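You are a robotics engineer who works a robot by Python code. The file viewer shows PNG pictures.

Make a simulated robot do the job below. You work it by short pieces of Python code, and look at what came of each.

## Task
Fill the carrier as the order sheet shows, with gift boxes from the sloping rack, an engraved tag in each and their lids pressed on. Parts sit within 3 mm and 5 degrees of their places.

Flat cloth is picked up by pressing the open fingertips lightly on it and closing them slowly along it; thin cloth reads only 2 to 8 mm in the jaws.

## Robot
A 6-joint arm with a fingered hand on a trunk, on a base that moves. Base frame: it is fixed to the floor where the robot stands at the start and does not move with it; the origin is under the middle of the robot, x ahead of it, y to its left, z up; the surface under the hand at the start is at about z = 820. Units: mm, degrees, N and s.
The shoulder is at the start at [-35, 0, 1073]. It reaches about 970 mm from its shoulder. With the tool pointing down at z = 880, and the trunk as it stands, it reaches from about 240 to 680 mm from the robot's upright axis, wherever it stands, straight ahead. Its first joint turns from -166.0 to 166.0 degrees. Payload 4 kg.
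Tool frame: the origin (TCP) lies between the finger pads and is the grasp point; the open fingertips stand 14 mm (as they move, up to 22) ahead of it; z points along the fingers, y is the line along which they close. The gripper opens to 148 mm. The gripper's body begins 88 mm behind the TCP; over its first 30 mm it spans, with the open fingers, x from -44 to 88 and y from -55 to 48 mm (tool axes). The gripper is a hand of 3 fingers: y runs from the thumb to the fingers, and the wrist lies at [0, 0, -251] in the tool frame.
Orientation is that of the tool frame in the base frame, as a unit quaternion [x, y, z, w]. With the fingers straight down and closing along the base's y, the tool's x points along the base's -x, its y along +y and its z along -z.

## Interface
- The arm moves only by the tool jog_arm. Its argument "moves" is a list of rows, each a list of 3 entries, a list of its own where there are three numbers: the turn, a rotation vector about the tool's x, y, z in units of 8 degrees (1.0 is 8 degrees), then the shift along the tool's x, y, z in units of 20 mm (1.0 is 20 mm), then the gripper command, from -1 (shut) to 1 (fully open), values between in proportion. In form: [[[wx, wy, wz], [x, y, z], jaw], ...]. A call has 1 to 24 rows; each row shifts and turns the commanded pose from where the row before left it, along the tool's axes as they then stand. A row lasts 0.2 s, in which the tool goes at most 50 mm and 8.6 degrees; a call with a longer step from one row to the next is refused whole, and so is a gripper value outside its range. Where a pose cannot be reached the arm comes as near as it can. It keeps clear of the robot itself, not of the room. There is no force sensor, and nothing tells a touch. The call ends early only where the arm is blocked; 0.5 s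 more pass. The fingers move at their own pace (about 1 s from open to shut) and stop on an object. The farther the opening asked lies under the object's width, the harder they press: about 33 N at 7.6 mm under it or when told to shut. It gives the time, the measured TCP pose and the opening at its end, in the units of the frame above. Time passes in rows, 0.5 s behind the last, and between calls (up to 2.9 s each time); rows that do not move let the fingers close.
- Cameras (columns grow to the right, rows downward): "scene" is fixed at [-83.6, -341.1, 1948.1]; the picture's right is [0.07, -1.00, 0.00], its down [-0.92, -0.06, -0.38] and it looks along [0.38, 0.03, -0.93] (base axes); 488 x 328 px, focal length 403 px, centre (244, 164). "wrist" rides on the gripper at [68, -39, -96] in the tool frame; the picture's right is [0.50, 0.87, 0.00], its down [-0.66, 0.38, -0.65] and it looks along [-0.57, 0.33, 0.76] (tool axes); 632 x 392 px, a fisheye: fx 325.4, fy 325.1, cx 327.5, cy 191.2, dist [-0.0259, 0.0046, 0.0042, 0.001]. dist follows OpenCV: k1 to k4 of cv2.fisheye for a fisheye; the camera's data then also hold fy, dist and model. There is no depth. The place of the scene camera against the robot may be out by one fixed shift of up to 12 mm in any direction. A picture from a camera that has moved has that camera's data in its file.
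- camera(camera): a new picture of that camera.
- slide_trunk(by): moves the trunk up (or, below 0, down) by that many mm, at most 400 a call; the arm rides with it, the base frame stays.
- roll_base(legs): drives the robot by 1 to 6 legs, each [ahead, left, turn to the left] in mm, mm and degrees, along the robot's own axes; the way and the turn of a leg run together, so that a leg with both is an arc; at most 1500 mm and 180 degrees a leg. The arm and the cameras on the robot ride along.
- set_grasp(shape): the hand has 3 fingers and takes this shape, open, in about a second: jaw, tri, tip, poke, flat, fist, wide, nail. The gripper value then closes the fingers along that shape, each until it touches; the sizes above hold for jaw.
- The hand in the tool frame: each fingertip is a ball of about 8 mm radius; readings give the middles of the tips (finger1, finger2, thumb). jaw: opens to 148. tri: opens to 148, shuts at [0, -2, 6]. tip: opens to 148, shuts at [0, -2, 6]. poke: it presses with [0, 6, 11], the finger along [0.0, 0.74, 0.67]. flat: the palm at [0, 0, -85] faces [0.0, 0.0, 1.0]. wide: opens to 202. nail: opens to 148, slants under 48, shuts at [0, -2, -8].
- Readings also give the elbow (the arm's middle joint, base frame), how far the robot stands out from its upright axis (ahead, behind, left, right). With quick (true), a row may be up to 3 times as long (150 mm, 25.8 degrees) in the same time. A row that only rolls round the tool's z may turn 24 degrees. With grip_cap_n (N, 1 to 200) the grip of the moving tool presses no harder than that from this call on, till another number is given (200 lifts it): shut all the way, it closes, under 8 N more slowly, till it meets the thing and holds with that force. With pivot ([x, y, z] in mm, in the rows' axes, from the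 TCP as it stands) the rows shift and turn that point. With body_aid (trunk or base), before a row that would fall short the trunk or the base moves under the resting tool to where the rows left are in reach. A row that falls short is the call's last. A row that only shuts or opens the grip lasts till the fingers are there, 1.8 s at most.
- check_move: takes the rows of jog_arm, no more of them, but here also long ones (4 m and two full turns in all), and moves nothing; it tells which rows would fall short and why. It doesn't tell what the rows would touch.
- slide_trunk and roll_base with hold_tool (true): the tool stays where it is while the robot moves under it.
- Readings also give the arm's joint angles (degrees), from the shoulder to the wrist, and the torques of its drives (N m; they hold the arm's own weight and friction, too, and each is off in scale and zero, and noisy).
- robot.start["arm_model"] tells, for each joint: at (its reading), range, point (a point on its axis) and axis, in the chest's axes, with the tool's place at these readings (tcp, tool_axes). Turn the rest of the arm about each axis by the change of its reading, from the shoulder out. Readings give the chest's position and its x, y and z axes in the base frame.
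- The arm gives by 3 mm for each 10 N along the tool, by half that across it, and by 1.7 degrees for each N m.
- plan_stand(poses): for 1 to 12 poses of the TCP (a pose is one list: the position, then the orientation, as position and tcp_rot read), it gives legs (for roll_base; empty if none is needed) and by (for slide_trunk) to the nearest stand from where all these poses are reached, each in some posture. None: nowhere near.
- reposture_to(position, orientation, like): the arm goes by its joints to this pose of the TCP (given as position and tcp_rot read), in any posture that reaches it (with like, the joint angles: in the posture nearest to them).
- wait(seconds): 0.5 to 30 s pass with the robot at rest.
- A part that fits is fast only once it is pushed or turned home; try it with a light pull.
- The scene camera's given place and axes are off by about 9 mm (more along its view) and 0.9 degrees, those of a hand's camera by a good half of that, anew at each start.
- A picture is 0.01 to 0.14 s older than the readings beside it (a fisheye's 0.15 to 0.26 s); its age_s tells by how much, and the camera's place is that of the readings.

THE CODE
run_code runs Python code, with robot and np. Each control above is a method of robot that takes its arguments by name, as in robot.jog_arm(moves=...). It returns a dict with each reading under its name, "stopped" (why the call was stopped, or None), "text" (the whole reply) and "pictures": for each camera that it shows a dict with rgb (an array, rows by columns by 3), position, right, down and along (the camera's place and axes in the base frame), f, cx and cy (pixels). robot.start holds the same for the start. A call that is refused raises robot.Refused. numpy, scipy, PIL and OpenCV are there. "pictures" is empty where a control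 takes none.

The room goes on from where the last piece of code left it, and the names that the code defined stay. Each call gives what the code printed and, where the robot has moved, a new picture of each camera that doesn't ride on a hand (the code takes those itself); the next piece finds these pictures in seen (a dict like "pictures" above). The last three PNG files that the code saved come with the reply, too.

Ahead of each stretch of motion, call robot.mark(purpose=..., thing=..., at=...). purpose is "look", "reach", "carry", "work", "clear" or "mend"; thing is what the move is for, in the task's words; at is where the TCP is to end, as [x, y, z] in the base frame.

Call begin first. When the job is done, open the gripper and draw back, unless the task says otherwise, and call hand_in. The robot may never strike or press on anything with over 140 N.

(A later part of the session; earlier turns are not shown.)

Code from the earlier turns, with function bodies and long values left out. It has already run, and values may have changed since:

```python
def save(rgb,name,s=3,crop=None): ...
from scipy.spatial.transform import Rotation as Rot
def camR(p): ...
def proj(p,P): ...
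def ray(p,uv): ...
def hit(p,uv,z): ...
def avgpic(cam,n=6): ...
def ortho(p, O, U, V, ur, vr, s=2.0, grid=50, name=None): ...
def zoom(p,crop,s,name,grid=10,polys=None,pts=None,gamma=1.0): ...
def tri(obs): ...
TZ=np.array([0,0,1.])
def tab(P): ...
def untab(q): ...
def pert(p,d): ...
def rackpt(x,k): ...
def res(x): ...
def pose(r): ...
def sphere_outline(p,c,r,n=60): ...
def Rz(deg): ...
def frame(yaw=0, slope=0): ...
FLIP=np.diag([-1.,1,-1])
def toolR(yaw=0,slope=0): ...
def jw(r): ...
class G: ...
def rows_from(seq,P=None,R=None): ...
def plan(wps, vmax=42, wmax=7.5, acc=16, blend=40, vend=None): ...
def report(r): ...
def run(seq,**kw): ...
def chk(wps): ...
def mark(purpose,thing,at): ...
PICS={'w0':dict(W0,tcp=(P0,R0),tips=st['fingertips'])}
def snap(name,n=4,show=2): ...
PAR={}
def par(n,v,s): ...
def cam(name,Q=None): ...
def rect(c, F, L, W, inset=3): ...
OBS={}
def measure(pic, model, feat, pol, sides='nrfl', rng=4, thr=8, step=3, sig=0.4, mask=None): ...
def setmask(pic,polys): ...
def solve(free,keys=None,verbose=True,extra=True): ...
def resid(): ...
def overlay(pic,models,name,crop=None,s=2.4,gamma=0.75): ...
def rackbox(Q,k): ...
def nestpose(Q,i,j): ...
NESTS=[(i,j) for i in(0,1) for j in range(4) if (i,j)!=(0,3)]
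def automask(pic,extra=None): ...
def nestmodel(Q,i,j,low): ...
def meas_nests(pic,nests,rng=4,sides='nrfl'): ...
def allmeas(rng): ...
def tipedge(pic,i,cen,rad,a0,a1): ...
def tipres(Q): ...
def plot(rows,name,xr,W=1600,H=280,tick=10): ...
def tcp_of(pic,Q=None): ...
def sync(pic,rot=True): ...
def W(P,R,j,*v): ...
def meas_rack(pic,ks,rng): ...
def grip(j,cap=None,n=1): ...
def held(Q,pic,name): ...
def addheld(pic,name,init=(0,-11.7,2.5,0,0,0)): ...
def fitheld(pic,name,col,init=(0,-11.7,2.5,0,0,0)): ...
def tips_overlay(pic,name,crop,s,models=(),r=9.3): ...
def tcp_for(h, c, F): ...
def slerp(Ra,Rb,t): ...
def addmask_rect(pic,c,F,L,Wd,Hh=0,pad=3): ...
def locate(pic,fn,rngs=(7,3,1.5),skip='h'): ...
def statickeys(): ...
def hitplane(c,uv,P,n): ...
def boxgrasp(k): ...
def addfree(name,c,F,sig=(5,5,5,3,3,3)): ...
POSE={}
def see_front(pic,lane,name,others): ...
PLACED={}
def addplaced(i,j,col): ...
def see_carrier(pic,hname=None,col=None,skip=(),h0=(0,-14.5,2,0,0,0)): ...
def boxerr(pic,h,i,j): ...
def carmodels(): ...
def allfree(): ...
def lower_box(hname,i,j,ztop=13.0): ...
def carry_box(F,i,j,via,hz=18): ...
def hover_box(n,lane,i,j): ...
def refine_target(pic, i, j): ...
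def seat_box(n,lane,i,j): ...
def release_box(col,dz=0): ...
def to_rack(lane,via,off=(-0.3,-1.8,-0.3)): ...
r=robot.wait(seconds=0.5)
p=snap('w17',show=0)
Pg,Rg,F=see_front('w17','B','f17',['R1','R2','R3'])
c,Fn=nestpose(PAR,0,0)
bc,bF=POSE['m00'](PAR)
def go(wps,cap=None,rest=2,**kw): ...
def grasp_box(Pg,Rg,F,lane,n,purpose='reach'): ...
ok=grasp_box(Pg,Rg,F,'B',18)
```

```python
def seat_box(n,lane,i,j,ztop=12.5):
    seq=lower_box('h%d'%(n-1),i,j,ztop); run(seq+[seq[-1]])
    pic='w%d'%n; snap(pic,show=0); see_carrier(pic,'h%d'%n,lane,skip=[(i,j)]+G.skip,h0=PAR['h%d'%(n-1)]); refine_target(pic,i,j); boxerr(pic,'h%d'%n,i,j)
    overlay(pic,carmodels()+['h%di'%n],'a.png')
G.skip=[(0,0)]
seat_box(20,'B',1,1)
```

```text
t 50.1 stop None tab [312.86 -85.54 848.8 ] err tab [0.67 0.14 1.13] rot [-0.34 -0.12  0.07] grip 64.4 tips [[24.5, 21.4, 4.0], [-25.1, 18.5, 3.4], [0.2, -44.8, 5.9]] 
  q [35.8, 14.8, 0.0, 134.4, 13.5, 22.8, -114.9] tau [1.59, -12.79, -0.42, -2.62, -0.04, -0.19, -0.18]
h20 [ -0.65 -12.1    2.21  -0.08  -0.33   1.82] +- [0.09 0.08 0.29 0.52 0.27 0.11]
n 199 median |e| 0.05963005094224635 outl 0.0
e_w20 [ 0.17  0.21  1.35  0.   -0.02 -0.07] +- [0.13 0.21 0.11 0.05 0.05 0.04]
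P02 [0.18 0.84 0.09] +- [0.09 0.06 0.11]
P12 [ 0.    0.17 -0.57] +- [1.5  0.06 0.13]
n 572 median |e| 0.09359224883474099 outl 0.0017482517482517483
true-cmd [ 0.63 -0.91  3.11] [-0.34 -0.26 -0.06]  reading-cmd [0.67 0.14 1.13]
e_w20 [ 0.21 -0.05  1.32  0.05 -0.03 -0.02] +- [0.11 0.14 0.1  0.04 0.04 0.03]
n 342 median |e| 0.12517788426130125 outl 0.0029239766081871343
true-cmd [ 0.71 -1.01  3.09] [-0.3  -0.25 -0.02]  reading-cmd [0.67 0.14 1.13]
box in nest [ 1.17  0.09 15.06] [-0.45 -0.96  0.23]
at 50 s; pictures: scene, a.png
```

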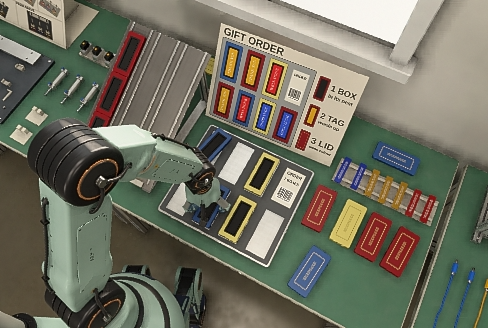

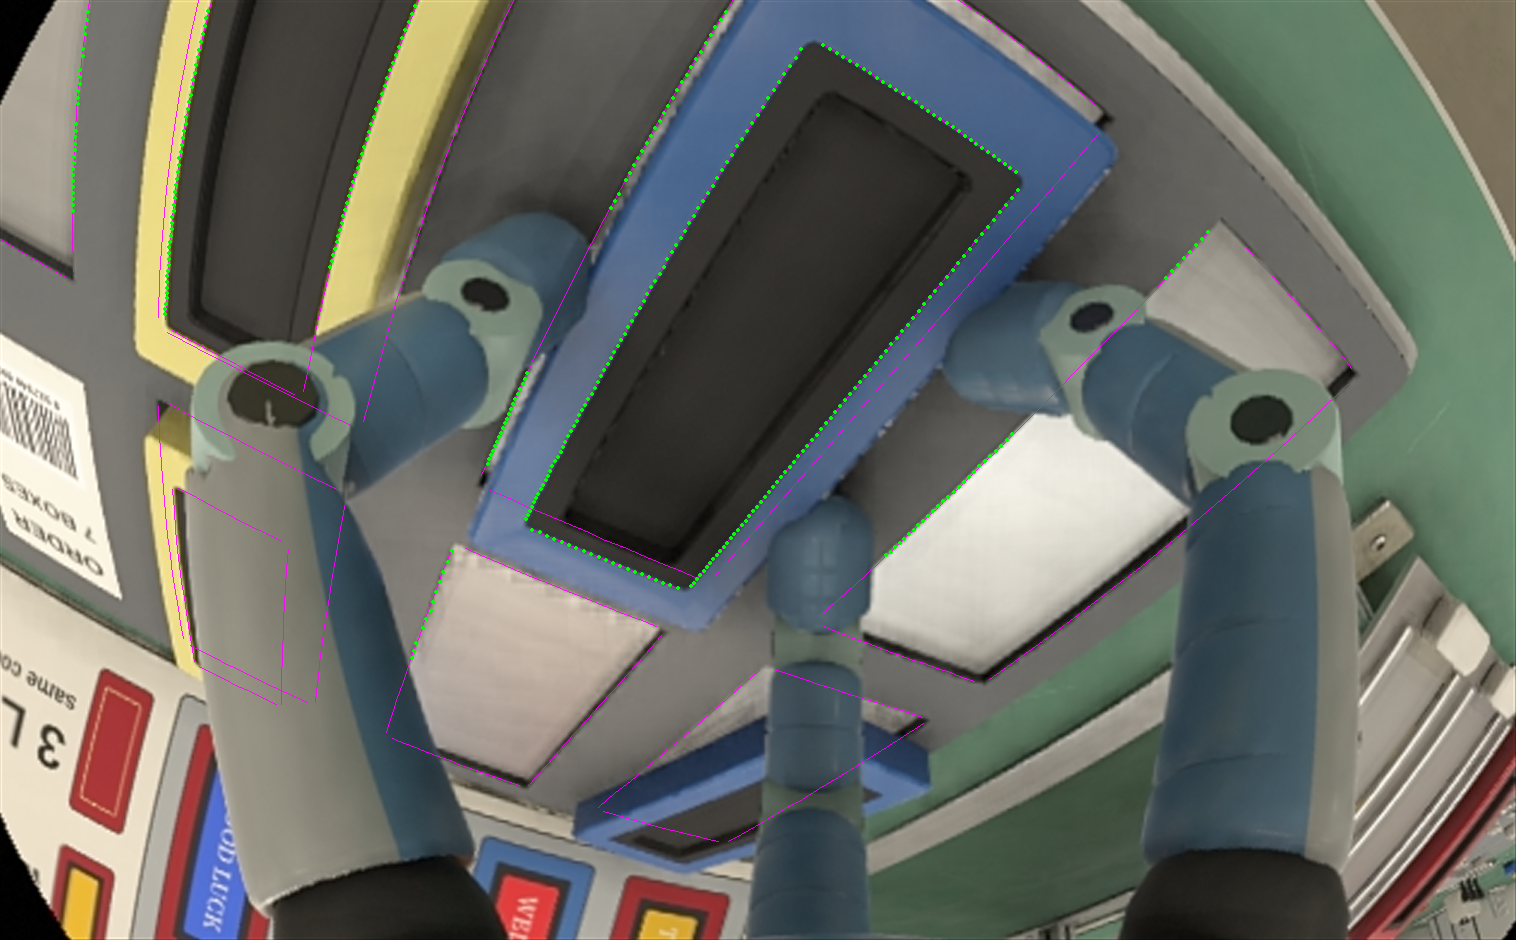

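```python
def nudge_box(n,lane,i,j,ztop=12.5):
    c,Fn=nestpose(PAR,i,j); bc,bF=held(PAR,'w%d'%(n-1),'h%d'%(n-1)); e=(bc-c)@Fn; yaw=Rot.from_matrix(Fn.T@bF).as_rotvec(degrees=True)[2]
    d=-Fn[:,0]*e[0]-Fn[:,1]*e[1]; R=Rz(-yaw)@G.R
    run([(G.P+d,R,G.j),(G.P+d-TZ*(e[2]-ztop)*0.5,R,G.j)]+[(G.P+d-TZ*(e[2]-ztop),R,G.j)]*3)
    pic='w%d'%n; snap(pic,show=0); see_carrier(pic,'h%d'%n,lane,skip=[(i,j)]+G.skip,h0=PAR['h%d'%(n-1)]); refine_target(pic,i,j); boxerr(pic,'h%d'%n,i,j)
    overlay(pic,carmodels()+['h%di'%n],'a.png')
nudge_box(21,'B',1,1)
```

```text
t 51.4 stop None tab [311.44 -87.03 847.  ] err tab [ 0.42 -1.29  1.89] rot [-0.68 -0.19  0.19] grip 65.1 tips [[24.1, 21.2, 3.0], [-24.1, 18.6, 2.3], [0.2, -44.8, 5.9]] 
  q [35.8, 14.9, 0.0, 134.6, 12.9, 22.4, -114.4] tau [1.36, -10.59, -0.72, -1.99, -0.17, -0.09, -0.2]
h21 [ -0.54 -12.36   1.89  -0.55   0.02   1.76] +- [0.09 0.08 0.29 0.52 0.27 0.11]
n 192 median |e| 0.0656006102875041 outl 0.0
e_w21 [ 0.24  0.04 -0.57 -0.03 -0.04 -0.08] +- [0.12 0.19 0.1  0.05 0.04 0.04]
P02 [0.18 0.84 0.09] +- [0.09 0.06 0.11]
P12 [ 0.    0.14 -0.53] +- [1.5  0.04 0.11]
n 672 median |e| 0.09313794422100312 outl 0.001488095238095238
true-cmd [ 0.24 -1.3   2.76] [-0.57 -0.24  0.18]  reading-cmd [ 0.42 -1.29  1.89]
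e_w21 [ 0.29 -0.09 -0.59 -0.01 -0.04 -0.05] +- [0.1  0.14 0.1  0.04 0.04 0.03]
n 324 median |e| 0.10487494658602937 outl 0.0030864197530864196
true-cmd [ 0.31 -1.34  2.75] [-0.55 -0.23  0.2 ]  reading-cmd [ 0.42 -1.29  1.89]
box in nest [-0.51 -0.61 12.55] [-0.24 -0.58  0.27]
at 51 s; pictures: scene, a.png
```

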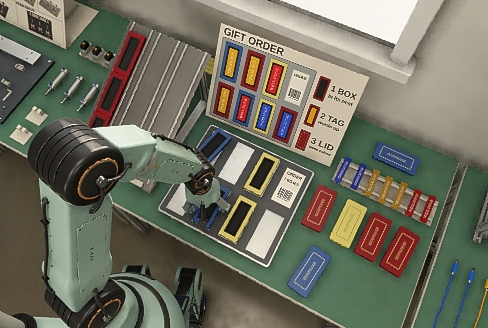

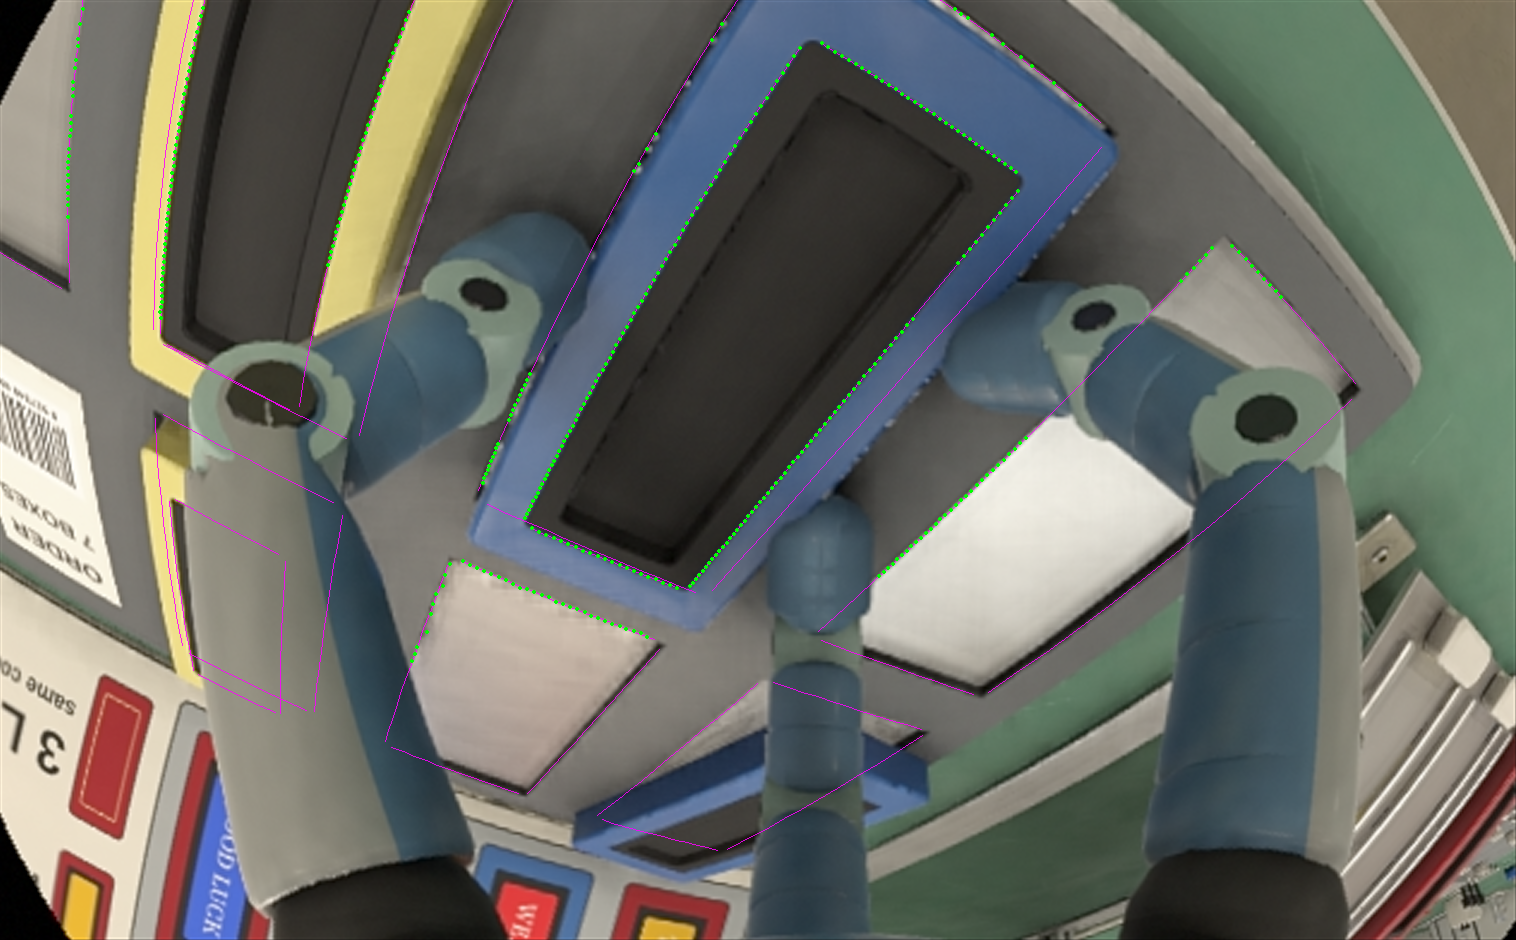

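```python
def release_box(col):
    mark('clear',col+' gift box',G.P+TZ*50)
    run([(G.P,G.R,jw(56))]+[(G.P+TZ*1,G.R,jw(56)),(G.P+TZ*2,G.R,jw(56)),(G.P+TZ*3,G.R,jw(56))])
release_box('blue'); addplaced(1,1,'B')
G.off=untab([0.5,-1.3,2.0]); G.offR=np.eye(3)
bc,bF=POSE['m00'](PAR); Fm=frame(PAR['car'][3]-11.8)
Pg=bc+Fm[:,1]*12.5+TZ*2.8
mark('mend','blue gift box',Pg)
go([(G.P+TZ*45,G.R,jw(56),22),W(Pg+TZ*45,Fm@FLIP,jw(56)),W(Pg+TZ*22,Fm@FLIP,jw(56),16)],blend=25)
snap('w22',show=0); automask('w22')
for rng in(5,2,1.2):
    measure('w22','m00i','B',-1,rng=rng,thr=8); meas_nests('w22',[(0,1)],rng); measure('w22','P02i','R',-1,rng=rng,thr=8)
    solve(['m00','e_w22'],[k for k in OBS if k[0]=='w22' or k[1]=='m00i'],extra=False,verbose=rng<2)
sync('w22'); bc,bF=POSE['m00'](PAR); c,Fn=nestpose(PAR,0,0); print((bc-c)@Fn,Rot.from_matrix(Fn.T@bF).as_rotvec(degrees=True))
overlay('w22',carmodels()+['m00i'],'a.png')
```

```text
t 53.5 stop None tab [310.29 -85.9  848.9 ] err tab [-0.73 -0.16  0.79] rot [-0.07  0.29 -0.17] grip 69.8 tips [[35.2, 23.9, 6.2], [-30.7, 19.9, 5.0], [0.2, -44.8, 5.9]] 
  q [36.2, 14.8, 0.0, 134.4, 14.1, 23.4, -115.5] tau [0.56, -11.72, -0.61, -2.49, -0.09, -0.42, -0.16]
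rows 11
t 55.9 stop None tab [475.26  -3.37 873.3 ] err tab [ 0.13 -1.35  1.24] rot [-0.11 -0.01 -0.2 ] grip 95.1 tips [[47.6, 27.1, 5.9], [-48.0, 28.1, 5.8], [-1.0, -56.1, 6.2]] 
  q [22.9, 26.4, 0.0, 102.7, 5.5, 42.1, -79.8] tau [1.29, -18.28, -0.52, -4.51, -0.04, -0.08, -0.19]
m00 [-1.29  1.32  0.75  0.12  0.01 -0.85] +- [0.24 0.11 0.14 0.37 0.12 0.12]
e_w22 [-1.29 -0.77 -1.07 -0.01  0.14 -0.1 ] +- [0.25 0.18 0.23 0.06 0.07 0.06]
n 395 median |e| 0.15891756379436114 outl 0.0
true-cmd [-0.28 -0.9   2.1 ] [-0.14  0.02 -0.29]  reading-cmd [ 0.13 -1.35  1.24]
[ 5.99  1.55 15.75] [  0.12  -0.   -11.85]
at 56 s; pictures: scene, a.png
```

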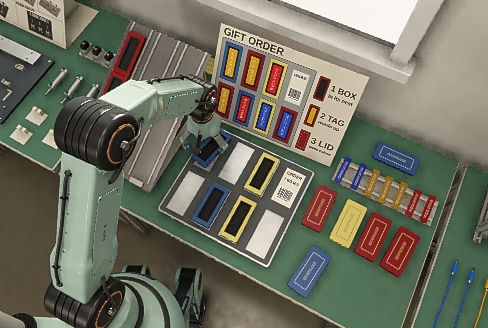

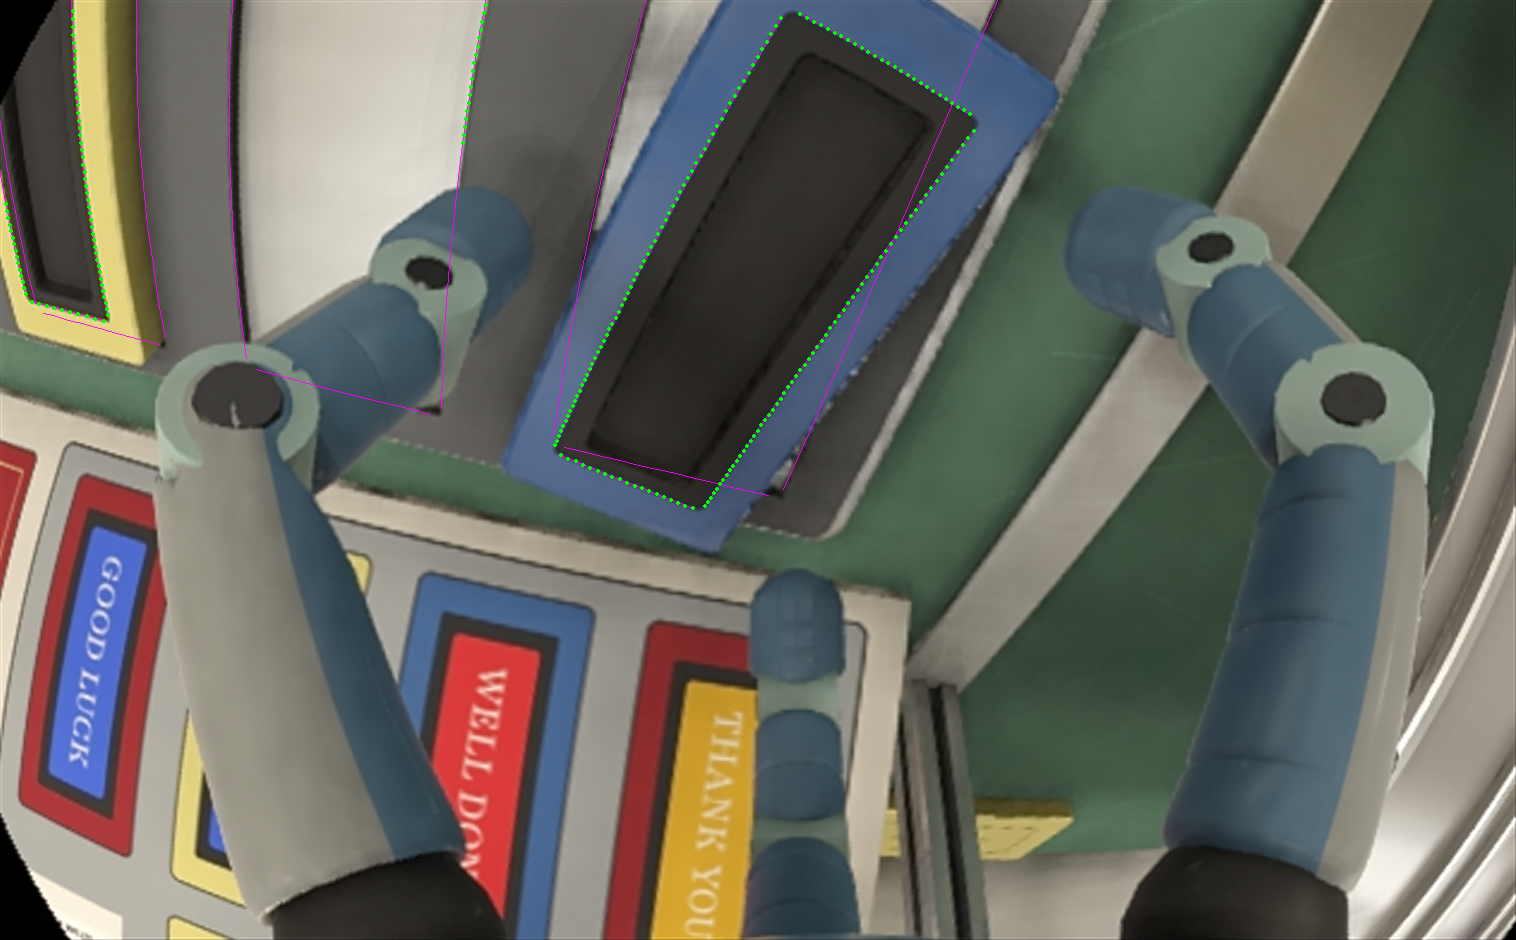

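```python
PICS['s4']=dict(avgpic('scene',4),scene=True)
overlay('s4',['N%d%d'%n for n in NESTS]+['P11i','P12i','P02i'],'b.png',(150,135,320,275),6)
G.skip=[]
Fm=frame(PAR['car'][3]-11.85); Pg=bc+Fm[:,1]*12.5+TZ*2.6
ok=grasp_box(Pg,Fm@FLIP,Fm,'B',23,'mend'); print(ok)
if ok:
    c,Fn=nestpose(PAR,0,0); Ph,Rh=tcp_for(PAR['h23']*[1,1,1,0,0,1],c+TZ*23,Fn)
    mark('mend','blue gift box',Ph-TZ*10)
    go([(G.P+TZ*8,G.R,G.j),W(Ph,Rh,G.j)],vmax=8,wmax=4,acc=6,blend=3)
    hover_box(24,'B',0,0); refine_target('w24',0,0); boxerr('w24','h24',0,0)
```

```text
t 58.2 stop None tab [475.97  -2.74 850.9 ] err tab [ 0.33 -0.17  0.74] rot [-0.13 -0.1   0.06] grip 63.4 tips [[22.6, 19.3, 3.1], [-22.7, 19.8, 3.3], [0.1, -43.7, 5.9]] 
  q [22.7, 28.8, 0.0, 103.0, 5.8, 39.3, -80.5] tau [1.27, -18.66, -0.7, -4.5, -0.13, -0.02, -0.15]
h23 [ -0.36 -11.77   0.73  -1.49   0.4    0.41] +- [0.09 0.08 0.28 0.52 0.26 0.1 ]
n 191 median |e| 0.06938151442807898 outl 0.0
True
rows 8
t 59.9 stop None tab [467.17  -4.82 856.1 ] err tab [ 0.57 -0.47  0.86] rot [-0.01 -0.07 -0.21] grip 61.9 tips [[20.5, 19.8, 3.3], [-21.3, 19.9, 2.6], [0.1, -43.7, 5.9]] 
  q [23.1, 27.3, 0.0, 104.9, 6.2, 38.9, -93.1] tau [0.9, -17.86, -0.44, -4.71, -0.19, 0.01, -0.07]
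h24 [ -0.19 -11.58   1.09  -1.36  -0.     0.15] +- [0.09 0.08 0.28 0.52 0.26 0.1 ]
n 189 median |e| 0.06326242874596726 outl 0.0
e_w24 [-1.61  0.3  -0.12 -0.04  0.09  0.  ] +- [0.78 0.42 0.62 0.21 0.2  0.16]
P02 [0.23 0.88 0.11] +- [0.08 0.05 0.1 ]
P12 [ 0.    0.14 -0.51] +- [1.5  0.03 0.1 ]
P11 [0. 0. 0.] +- [1.5 1.5 1.5]
n 644 median |e| 0.09493163353012782 outl 0.0
true-cmd [-0.2  -1.33  1.44] [-0.06 -0.03 -0.14]  reading-cmd [ 0.57 -0.47  0.86]
box in nest [-0.05 -0.25 21.96] [ 1.44 -0.04  0.42]
e_w24 [-0.88  0.31 -1.   -0.26  0.15 -0.11] +- [0.43 0.32 0.41 0.16 0.2  0.06]
n 163 median |e| 0.16068391330269213 outl 0.0
true-cmd [ 0.57 -1.54  0.44] [-0.29 -0.05 -0.25]  reading-cmd [ 0.57 -0.47  0.86]
box in nest [ 0.71 -0.44 21.01] [ 1.22 -0.07  0.3 ]
at 60 s; pictures: scene, b.png, a.png
```

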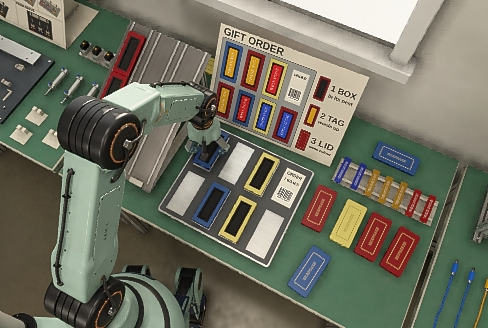

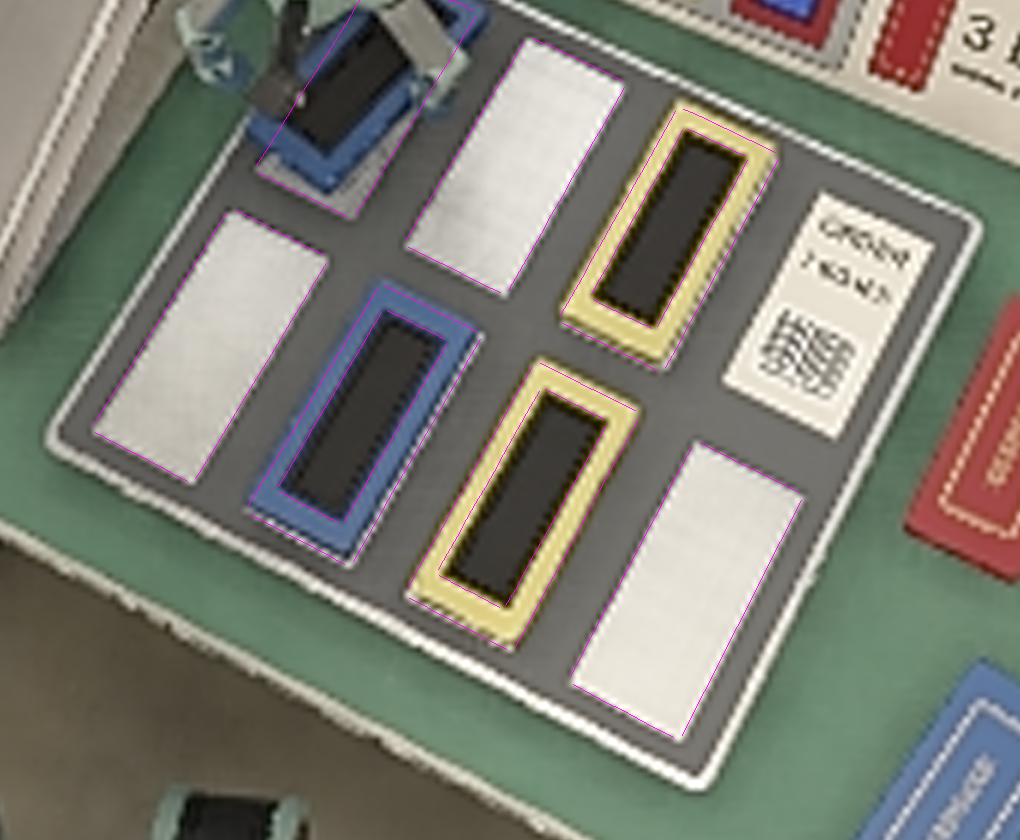

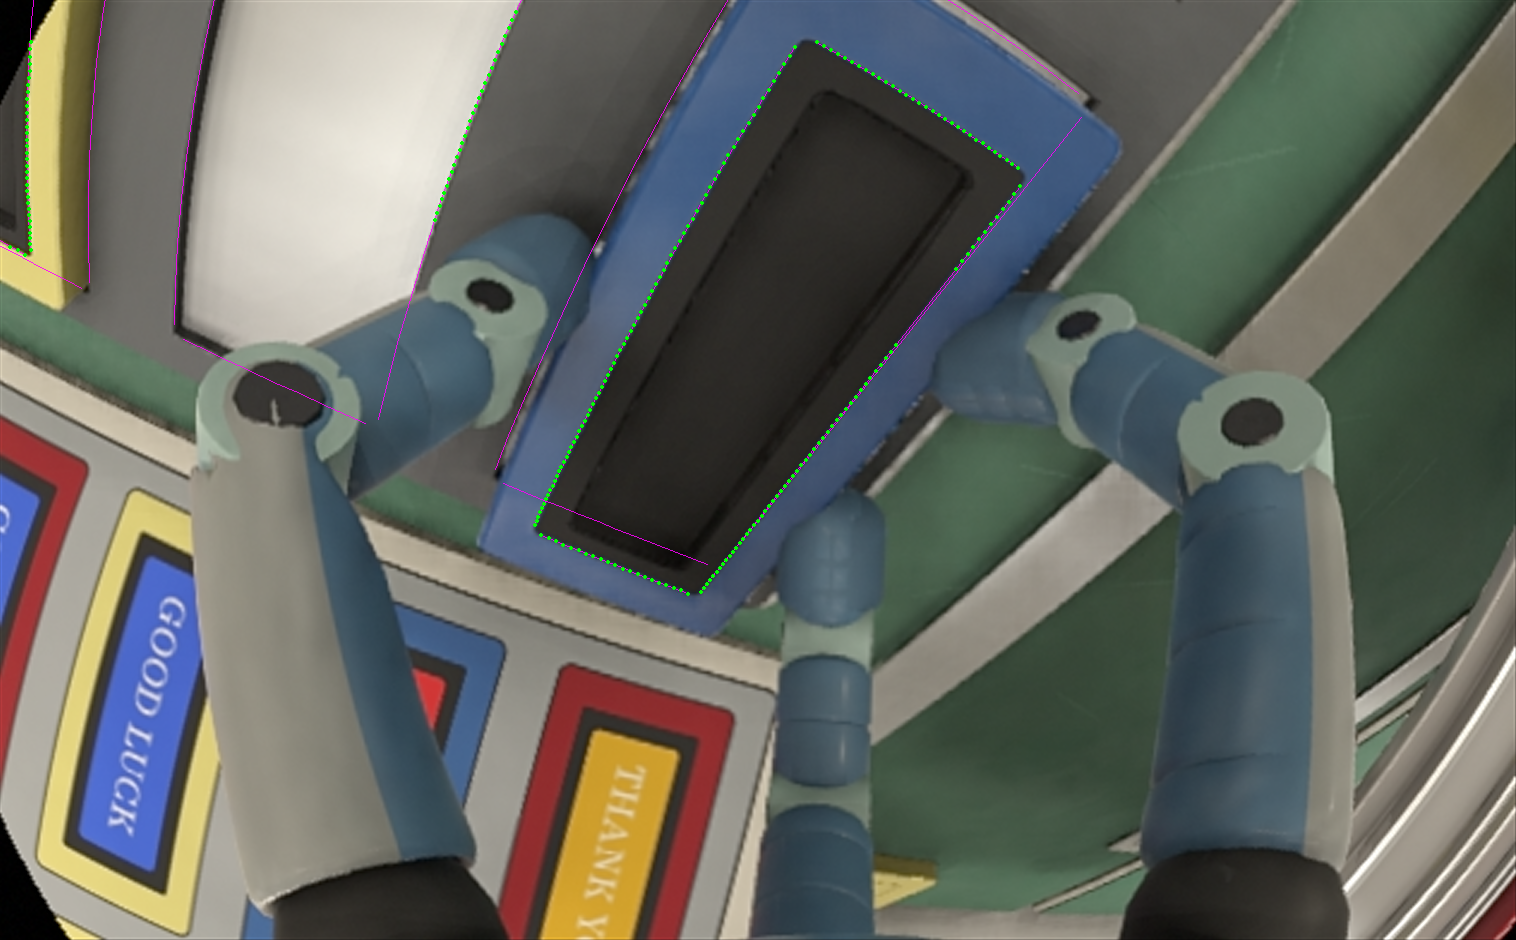

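```python
def lower_box(hname,i,j,ztop=13.0):
    c,Fn=nestpose(PAR,i,j); h=PAR[hname].copy(); h[3]*=0.6; h[4]*=0.8
    P1,R1=tcp_for(h,c+TZ*19.5,Fn); P2,R2=tcp_for(h,c+TZ*ztop,Fn)
    return plan([W(P1,R1,G.j),W(P2,R2,G.j,5)],vmax=8,acc=6,blend=3)
seat_box(25,'B',0,0,12.3)
```

```text
t 60.8 stop None tab [465.39  -3.74 848.3 ] err tab [-0.57  0.14  1.9 ] rot [-0.16 -0.09  0.09] grip 62.0 tips [[20.5, 19.8, 3.3], [-21.3, 19.9, 2.6], [0.1, -44.9, 6.3]] 
  q [22.5, 28.2, 0.0, 105.0, 4.8, 38.0, -91.5] tau [0.52, -15.53, -0.46, -3.77, -0.05, -0.18, -0.12]
h25 [ -0.1  -11.86   1.22  -1.22  -0.07   0.07] +- [0.09 0.08 0.28 0.53 0.26 0.1 ]
n 190 median |e| 0.06584713122215419 outl 0.0
e_w25 [-0.41 -0.97  0.67 -0.11  0.05  0.1 ] +- [1.64 0.83 0.63 0.21 0.21 0.17]
P02 [0.24 0.9  0.13] +- [0.08 0.05 0.09]
P12 [ 0.    0.14 -0.51] +- [1.5  0.03 0.1 ]
P11 [0. 0. 0.] +- [1.5 1.5 1.5]
n 674 median |e| 0.10056855014005202 outl 0.0
true-cmd [ 0.3  -1.44  2.35] [-0.25 -0.05  0.19]  reading-cmd [-0.57  0.14  1.9 ]
e_w25 [-0.3  -0.75  0.03 -0.29  0.1   0.02] +- [1.64 0.81 0.4  0.16 0.2  0.09]
n 133 median |e| 0.12035498806559594 outl 0.007518796992481203
true-cmd [ 0.4  -1.59  1.61] [-0.43 -0.07  0.12]  reading-cmd [-0.57  0.14  1.9 ]
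box in nest [-0.18 -0.34 13.38] [ 0.26 -0.09  0.46]
at 61 s; pictures: scene, a.png
```

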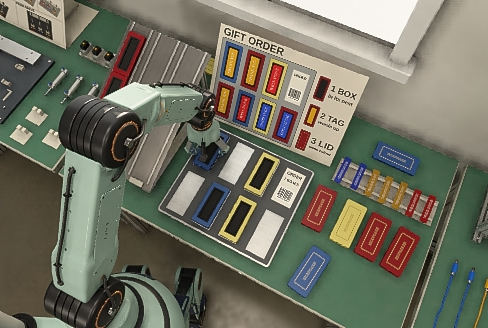

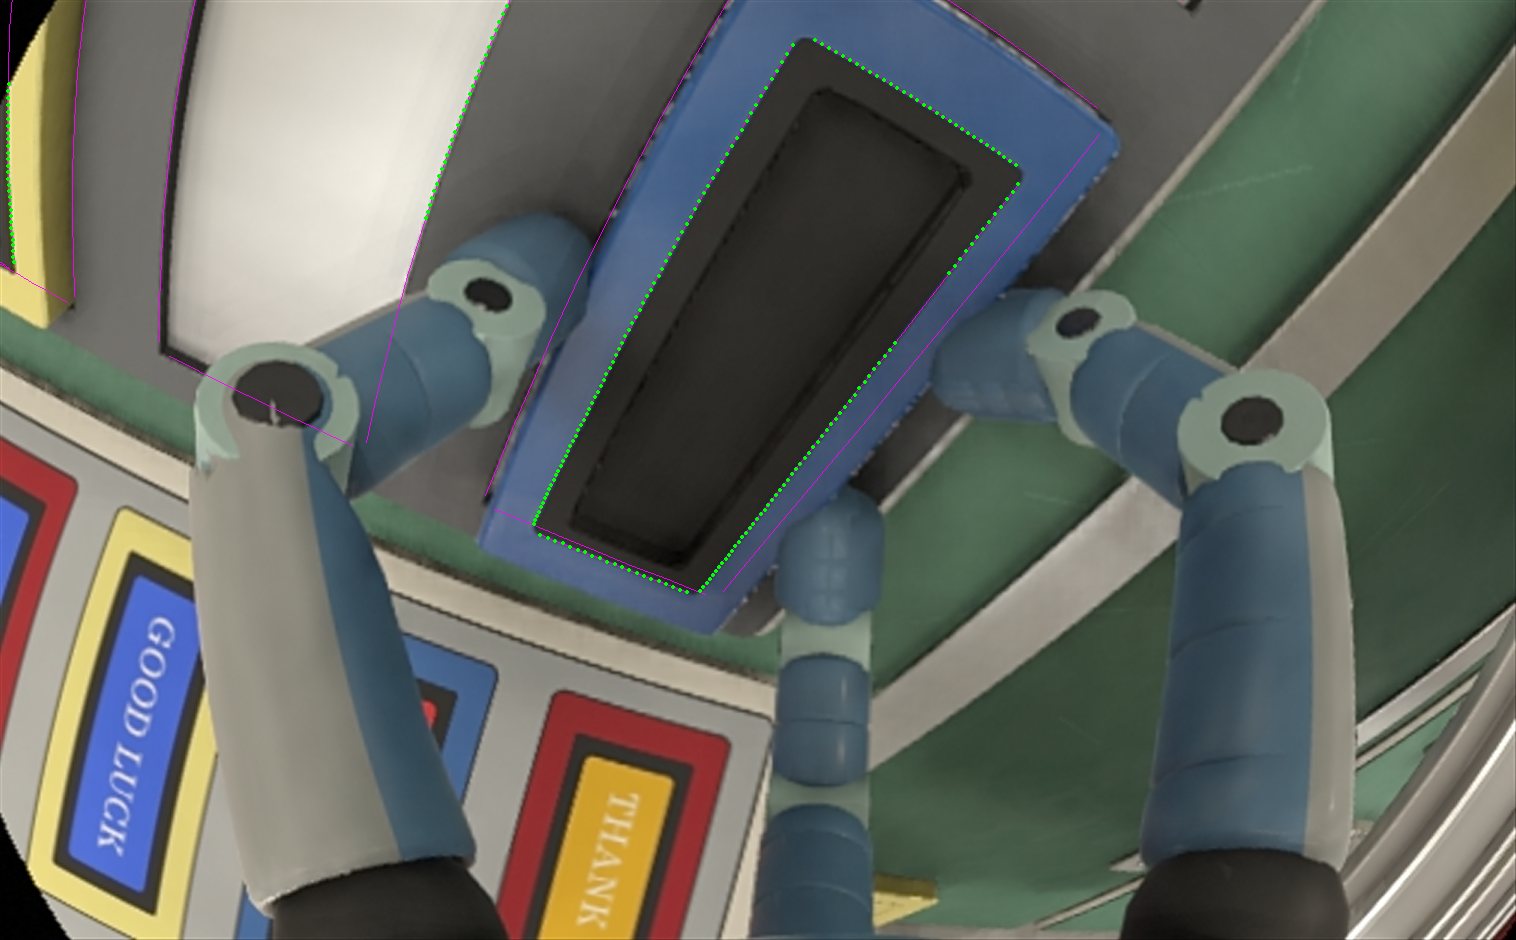

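```python
def settle(j,tol=5,nmax=8,minwait=0):
    want=148*(j+1)/2; prev=G.last['grip_width']; t0=G.last['t']
    for k in range(nmax):
        r=robot.wait(seconds=0.5); G.last=r; print('  t',r['t'],r['grip_width'],r['fingertips'],'dz %.1f'%(r['position'][2]-G.P[2]))
        if abs(r['grip_width']-want)<tol and abs(prev-want)<tol+2 and r['t']-t0>=minwait: return True
        prev=r['grip_width']
    return False
mark('clear','blue gift box',G.P+TZ*50)
grip(jw(56)); print(settle(jw(56),minwait=1.5))
```

```text
t 62.3 stop None tab [465.68  -3.39 848.5 ] err tab [-0.28  0.48  2.1 ] rot [ 0.06 -0.05  0.23] grip 110.4 tips [[59.2, 30.9, 4.8], [-59.3, 31.6, 4.6], [-0.3, -56.7, 5.3]] 
  q [22.7, 28.1, 0.0, 105.0, 5.4, 38.0, -92.2] tau [1.42, -16.05, -0.64, -3.38, -0.24, 0.07, -0.18]
  t 63.2 96.1 [[48.1, 28.0, 6.1], [-49.8, 27.7, 6.3], [-0.2, -59.1, 6.8]] dz 2.8
  t 63.7 105.0 [[55.3, 30.4, 4.2], [-54.8, 30.8, 4.8], [-0.1, -56.5, 6.6]] dz 0.7
  t 64.5 97.5 [[48.0, 27.5, 4.8], [-48.1, 28.0, 4.4], [-0.1, -56.5, 6.6]] dz 2.9
  t 65.0 95.3 [[46.7, 28.4, 5.8], [-48.2, 27.7, 5.9], [-0.1, -56.5, 6.6]] dz 3.2
True
at 65 s; pictures: scene
```

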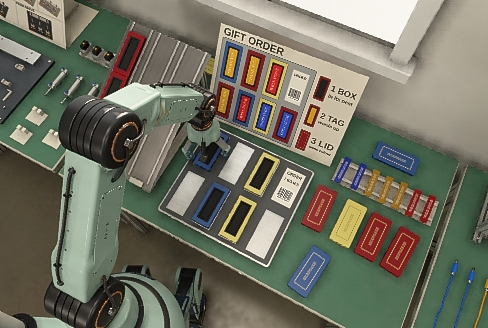

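```python
addplaced(0,0,'B')
def to_rack(lane,via,off=(0,-1.6,-0.3)):
    G.off=untab(off); G.offR=np.eye(3)
    Pg,Rg,F=boxgrasp(lane+'1')
    mark('reach',{'B':'blue','R':'red'}[lane]+' gift box',Pg)
    go([(G.P+TZ*50,G.R,jw(56),22)]+[W(untab(v),slerp(G.R,Rg,t),jw(56)) for v,t in via]+[W(Pg+F[:,2]*60,Rg,jw(56)),W(Pg+F[:,2]*25,Rg,jw(56),18)],blend=50)
to_rack('R',[([360,-10,935],0.3),([318,90,955],0.8)])
p=snap('w26',show=0); automask('w26')
Pg,Rg,F=see_front('w26','R','f26',['R2','R3'])
overlay('w26',['R2i','R3i','f26i','P00i'],'a.png')
PICS['s5']=dict(avgpic('scene',4),scene=True)
overlay('s5',['P00i','P11i','P12i','P02i'],'b.png',(150,115,320,275),6)
```

```text
rows 18
t 68.8 stop None tab [327.88 314.53 919.5 ] err tab [-1.24 -1.88 -0.36] rot [-0.12  0.16 -0.16] grip 96.4 tips [[48.6, 28.0, 5.5], [-48.7, 28.5, 6.8], [-0.1, -56.5, 6.6]] 
  q [-29.8, 14.7, 0.0, 119.9, -49.7, 32.2, 5.6] tau [-0.81, -14.56, -0.67, -4.27, -0.43, -0.06, -0.09]
e_w26 [ 0.73 -1.19 -2.51 -0.12  0.11  0.07] +- [0.27 0.44 0.25 0.14 0.08 0.09]
f26 [ 0.25 -0.02 -0.    0.    0.01  0.04] +- [0.21 0.2  0.05 0.05 0.05 0.13]
n 282 median |e| 0.08578671915120685 outl 0.0
true-cmd [-0.64 -2.86 -1.28] [-0.16  0.03 -0.1 ]  reading-cmd [-1.24 -1.88 -0.36]
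at 69 s; pictures: scene, a.png, b.png
```

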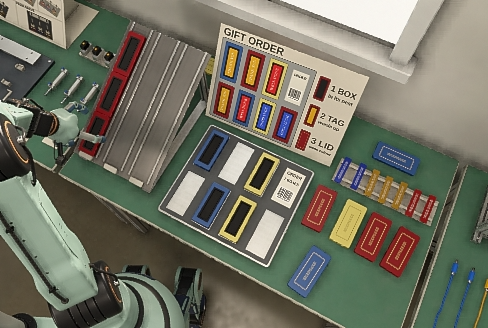

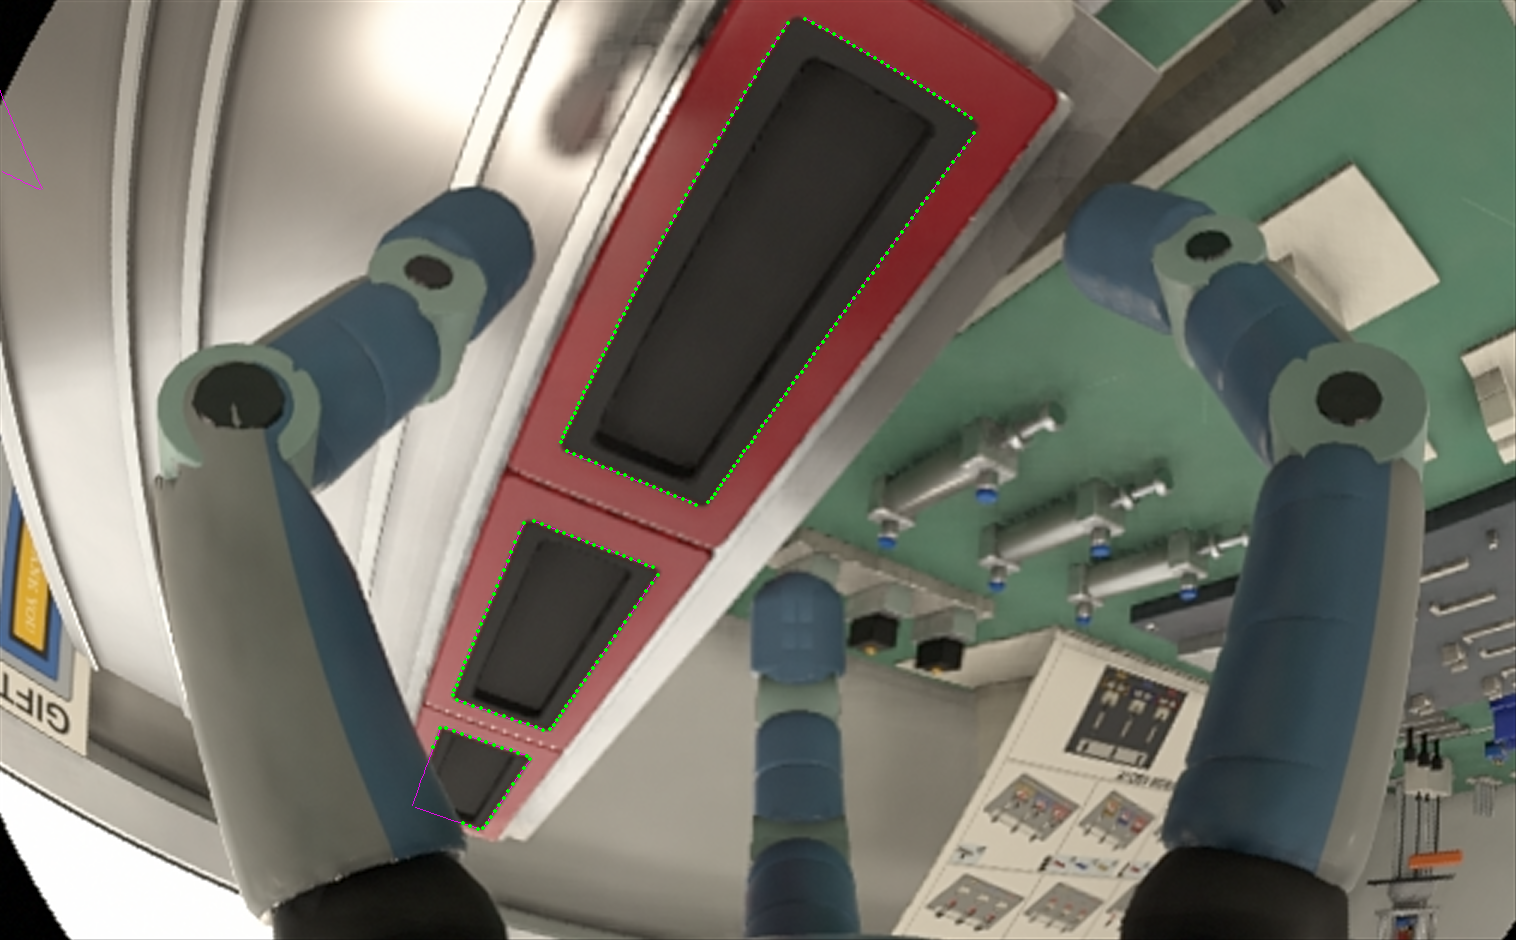

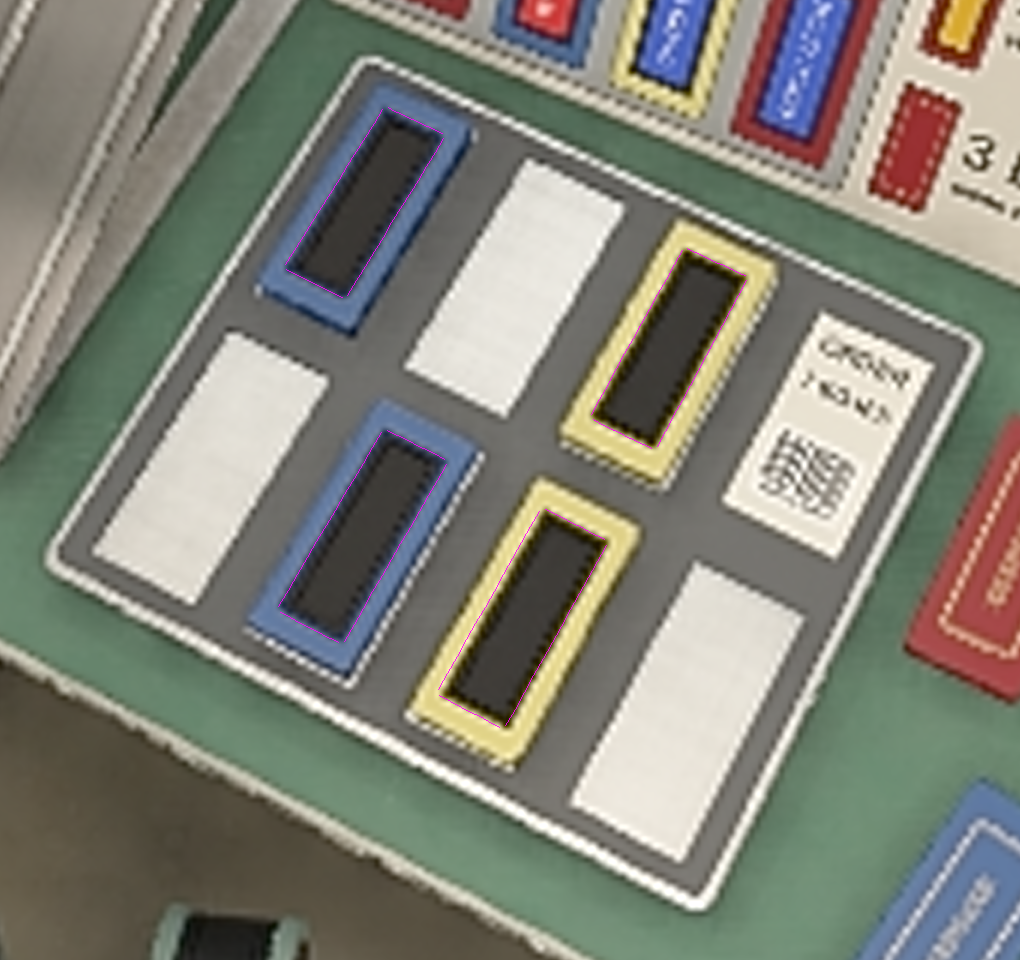

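```python
ok=grasp_box(Pg,Rg,F,'R',27); print(ok)
if ok:
    mark('carry','red gift box',nestpose(PAR,0,1)[0]+TZ*15)
    carry_box(F,0,1,[([322,60,945],0.4),([390,-50,915],0.9)],hz=20)
    hover_box(28,'R',0,1); refine_target('w28',0,1); boxerr('w28','h28',0,1)
else: tips_overlay('w27','a.png',(170,0,480,280),4,['h27i'])
```

```text
t 71.3 stop None tab [339.56 316.99 898.9 ] err tab [-0.44  0.1   0.53] rot [-0.26  0.19 -0.3 ] grip 62.3 tips [[19.6, 19.9, 3.7], [-19.6, 20.4, 2.8], [-0.2, -45.0, 5.7]] 
  q [-28.4, 18.0, 0.0, 118.8, -52.6, 30.0, 7.9] tau [-1.41, -15.15, -0.61, -4.74, -0.32, -0.15, -0.17]
h27 [  1.16 -11.89   2.18  -1.9    0.11  -0.05] +- [0.08 0.08 0.27 0.54 0.26 0.1 ]
n 197 median |e| 0.07052477229019657 outl 0.0
True
rows 21
t 75.6 stop None tab [467.11 -91.2  865.8 ] err tab [ 1.76 -0.95 -0.6 ] rot [ 0.01 -0.34  0.02] grip 61.3 tips [[19.6, 19.9, 3.7], [-19.6, 20.4, 2.8], [-0.2, -45.0, 5.7]] 
  q [32.7, 27.4, 0.0, 103.9, 6.7, 40.3, -102.4] tau [1.64, -18.32, -0.62, -4.38, -0.14, -0.14, -0.1]
h28 [  1.07 -11.73   2.55  -1.57  -0.18  -0.06] +- [0.08 0.08 0.28 0.54 0.26 0.1 ]
n 191 median |e| 0.06682315196172334 outl 0.0
e_w28 [-0.09 -0.9  -0.03  0.12  0.05  0.15] +- [0.39 0.3  0.24 0.08 0.09 0.13]
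P02 [0.24 0.92 0.08] +- [0.08 0.05 0.09]
P12 [ 0.    0.14 -0.51] +- [1.5  0.03 0.1 ]
P11 [ 0. -0. -0.] +- [1.5 1.5 1.5]
P00 [-0.26 -1.07  0.34] +- [0.14 0.24 0.22]
n 803 median |e| 0.09180399138591454 outl 0.0
true-cmd [ 0.84 -2.17 -0.04] [ 0.1  -0.32 -0.08]  reading-cmd [ 1.76 -0.95 -0.6 ]
box in nest [ 0.6  -1.36 30.38] [ 0.68 -0.5  -0.02]
e_w28 [-0.26 -0.81 -0.1   0.11  0.01  0.1 ] +- [0.22 0.24 0.14 0.07 0.08 0.06]
n 220 median |e| 0.07566459051920618 outl 0.0
true-cmd [ 0.74 -2.18 -0.06] [ 0.11 -0.36 -0.13]  reading-cmd [ 1.76 -0.95 -0.6 ]
box in nest [ 0.5  -1.38 30.36] [ 0.69 -0.54 -0.06]
at 76 s; pictures: scene, a.png
```

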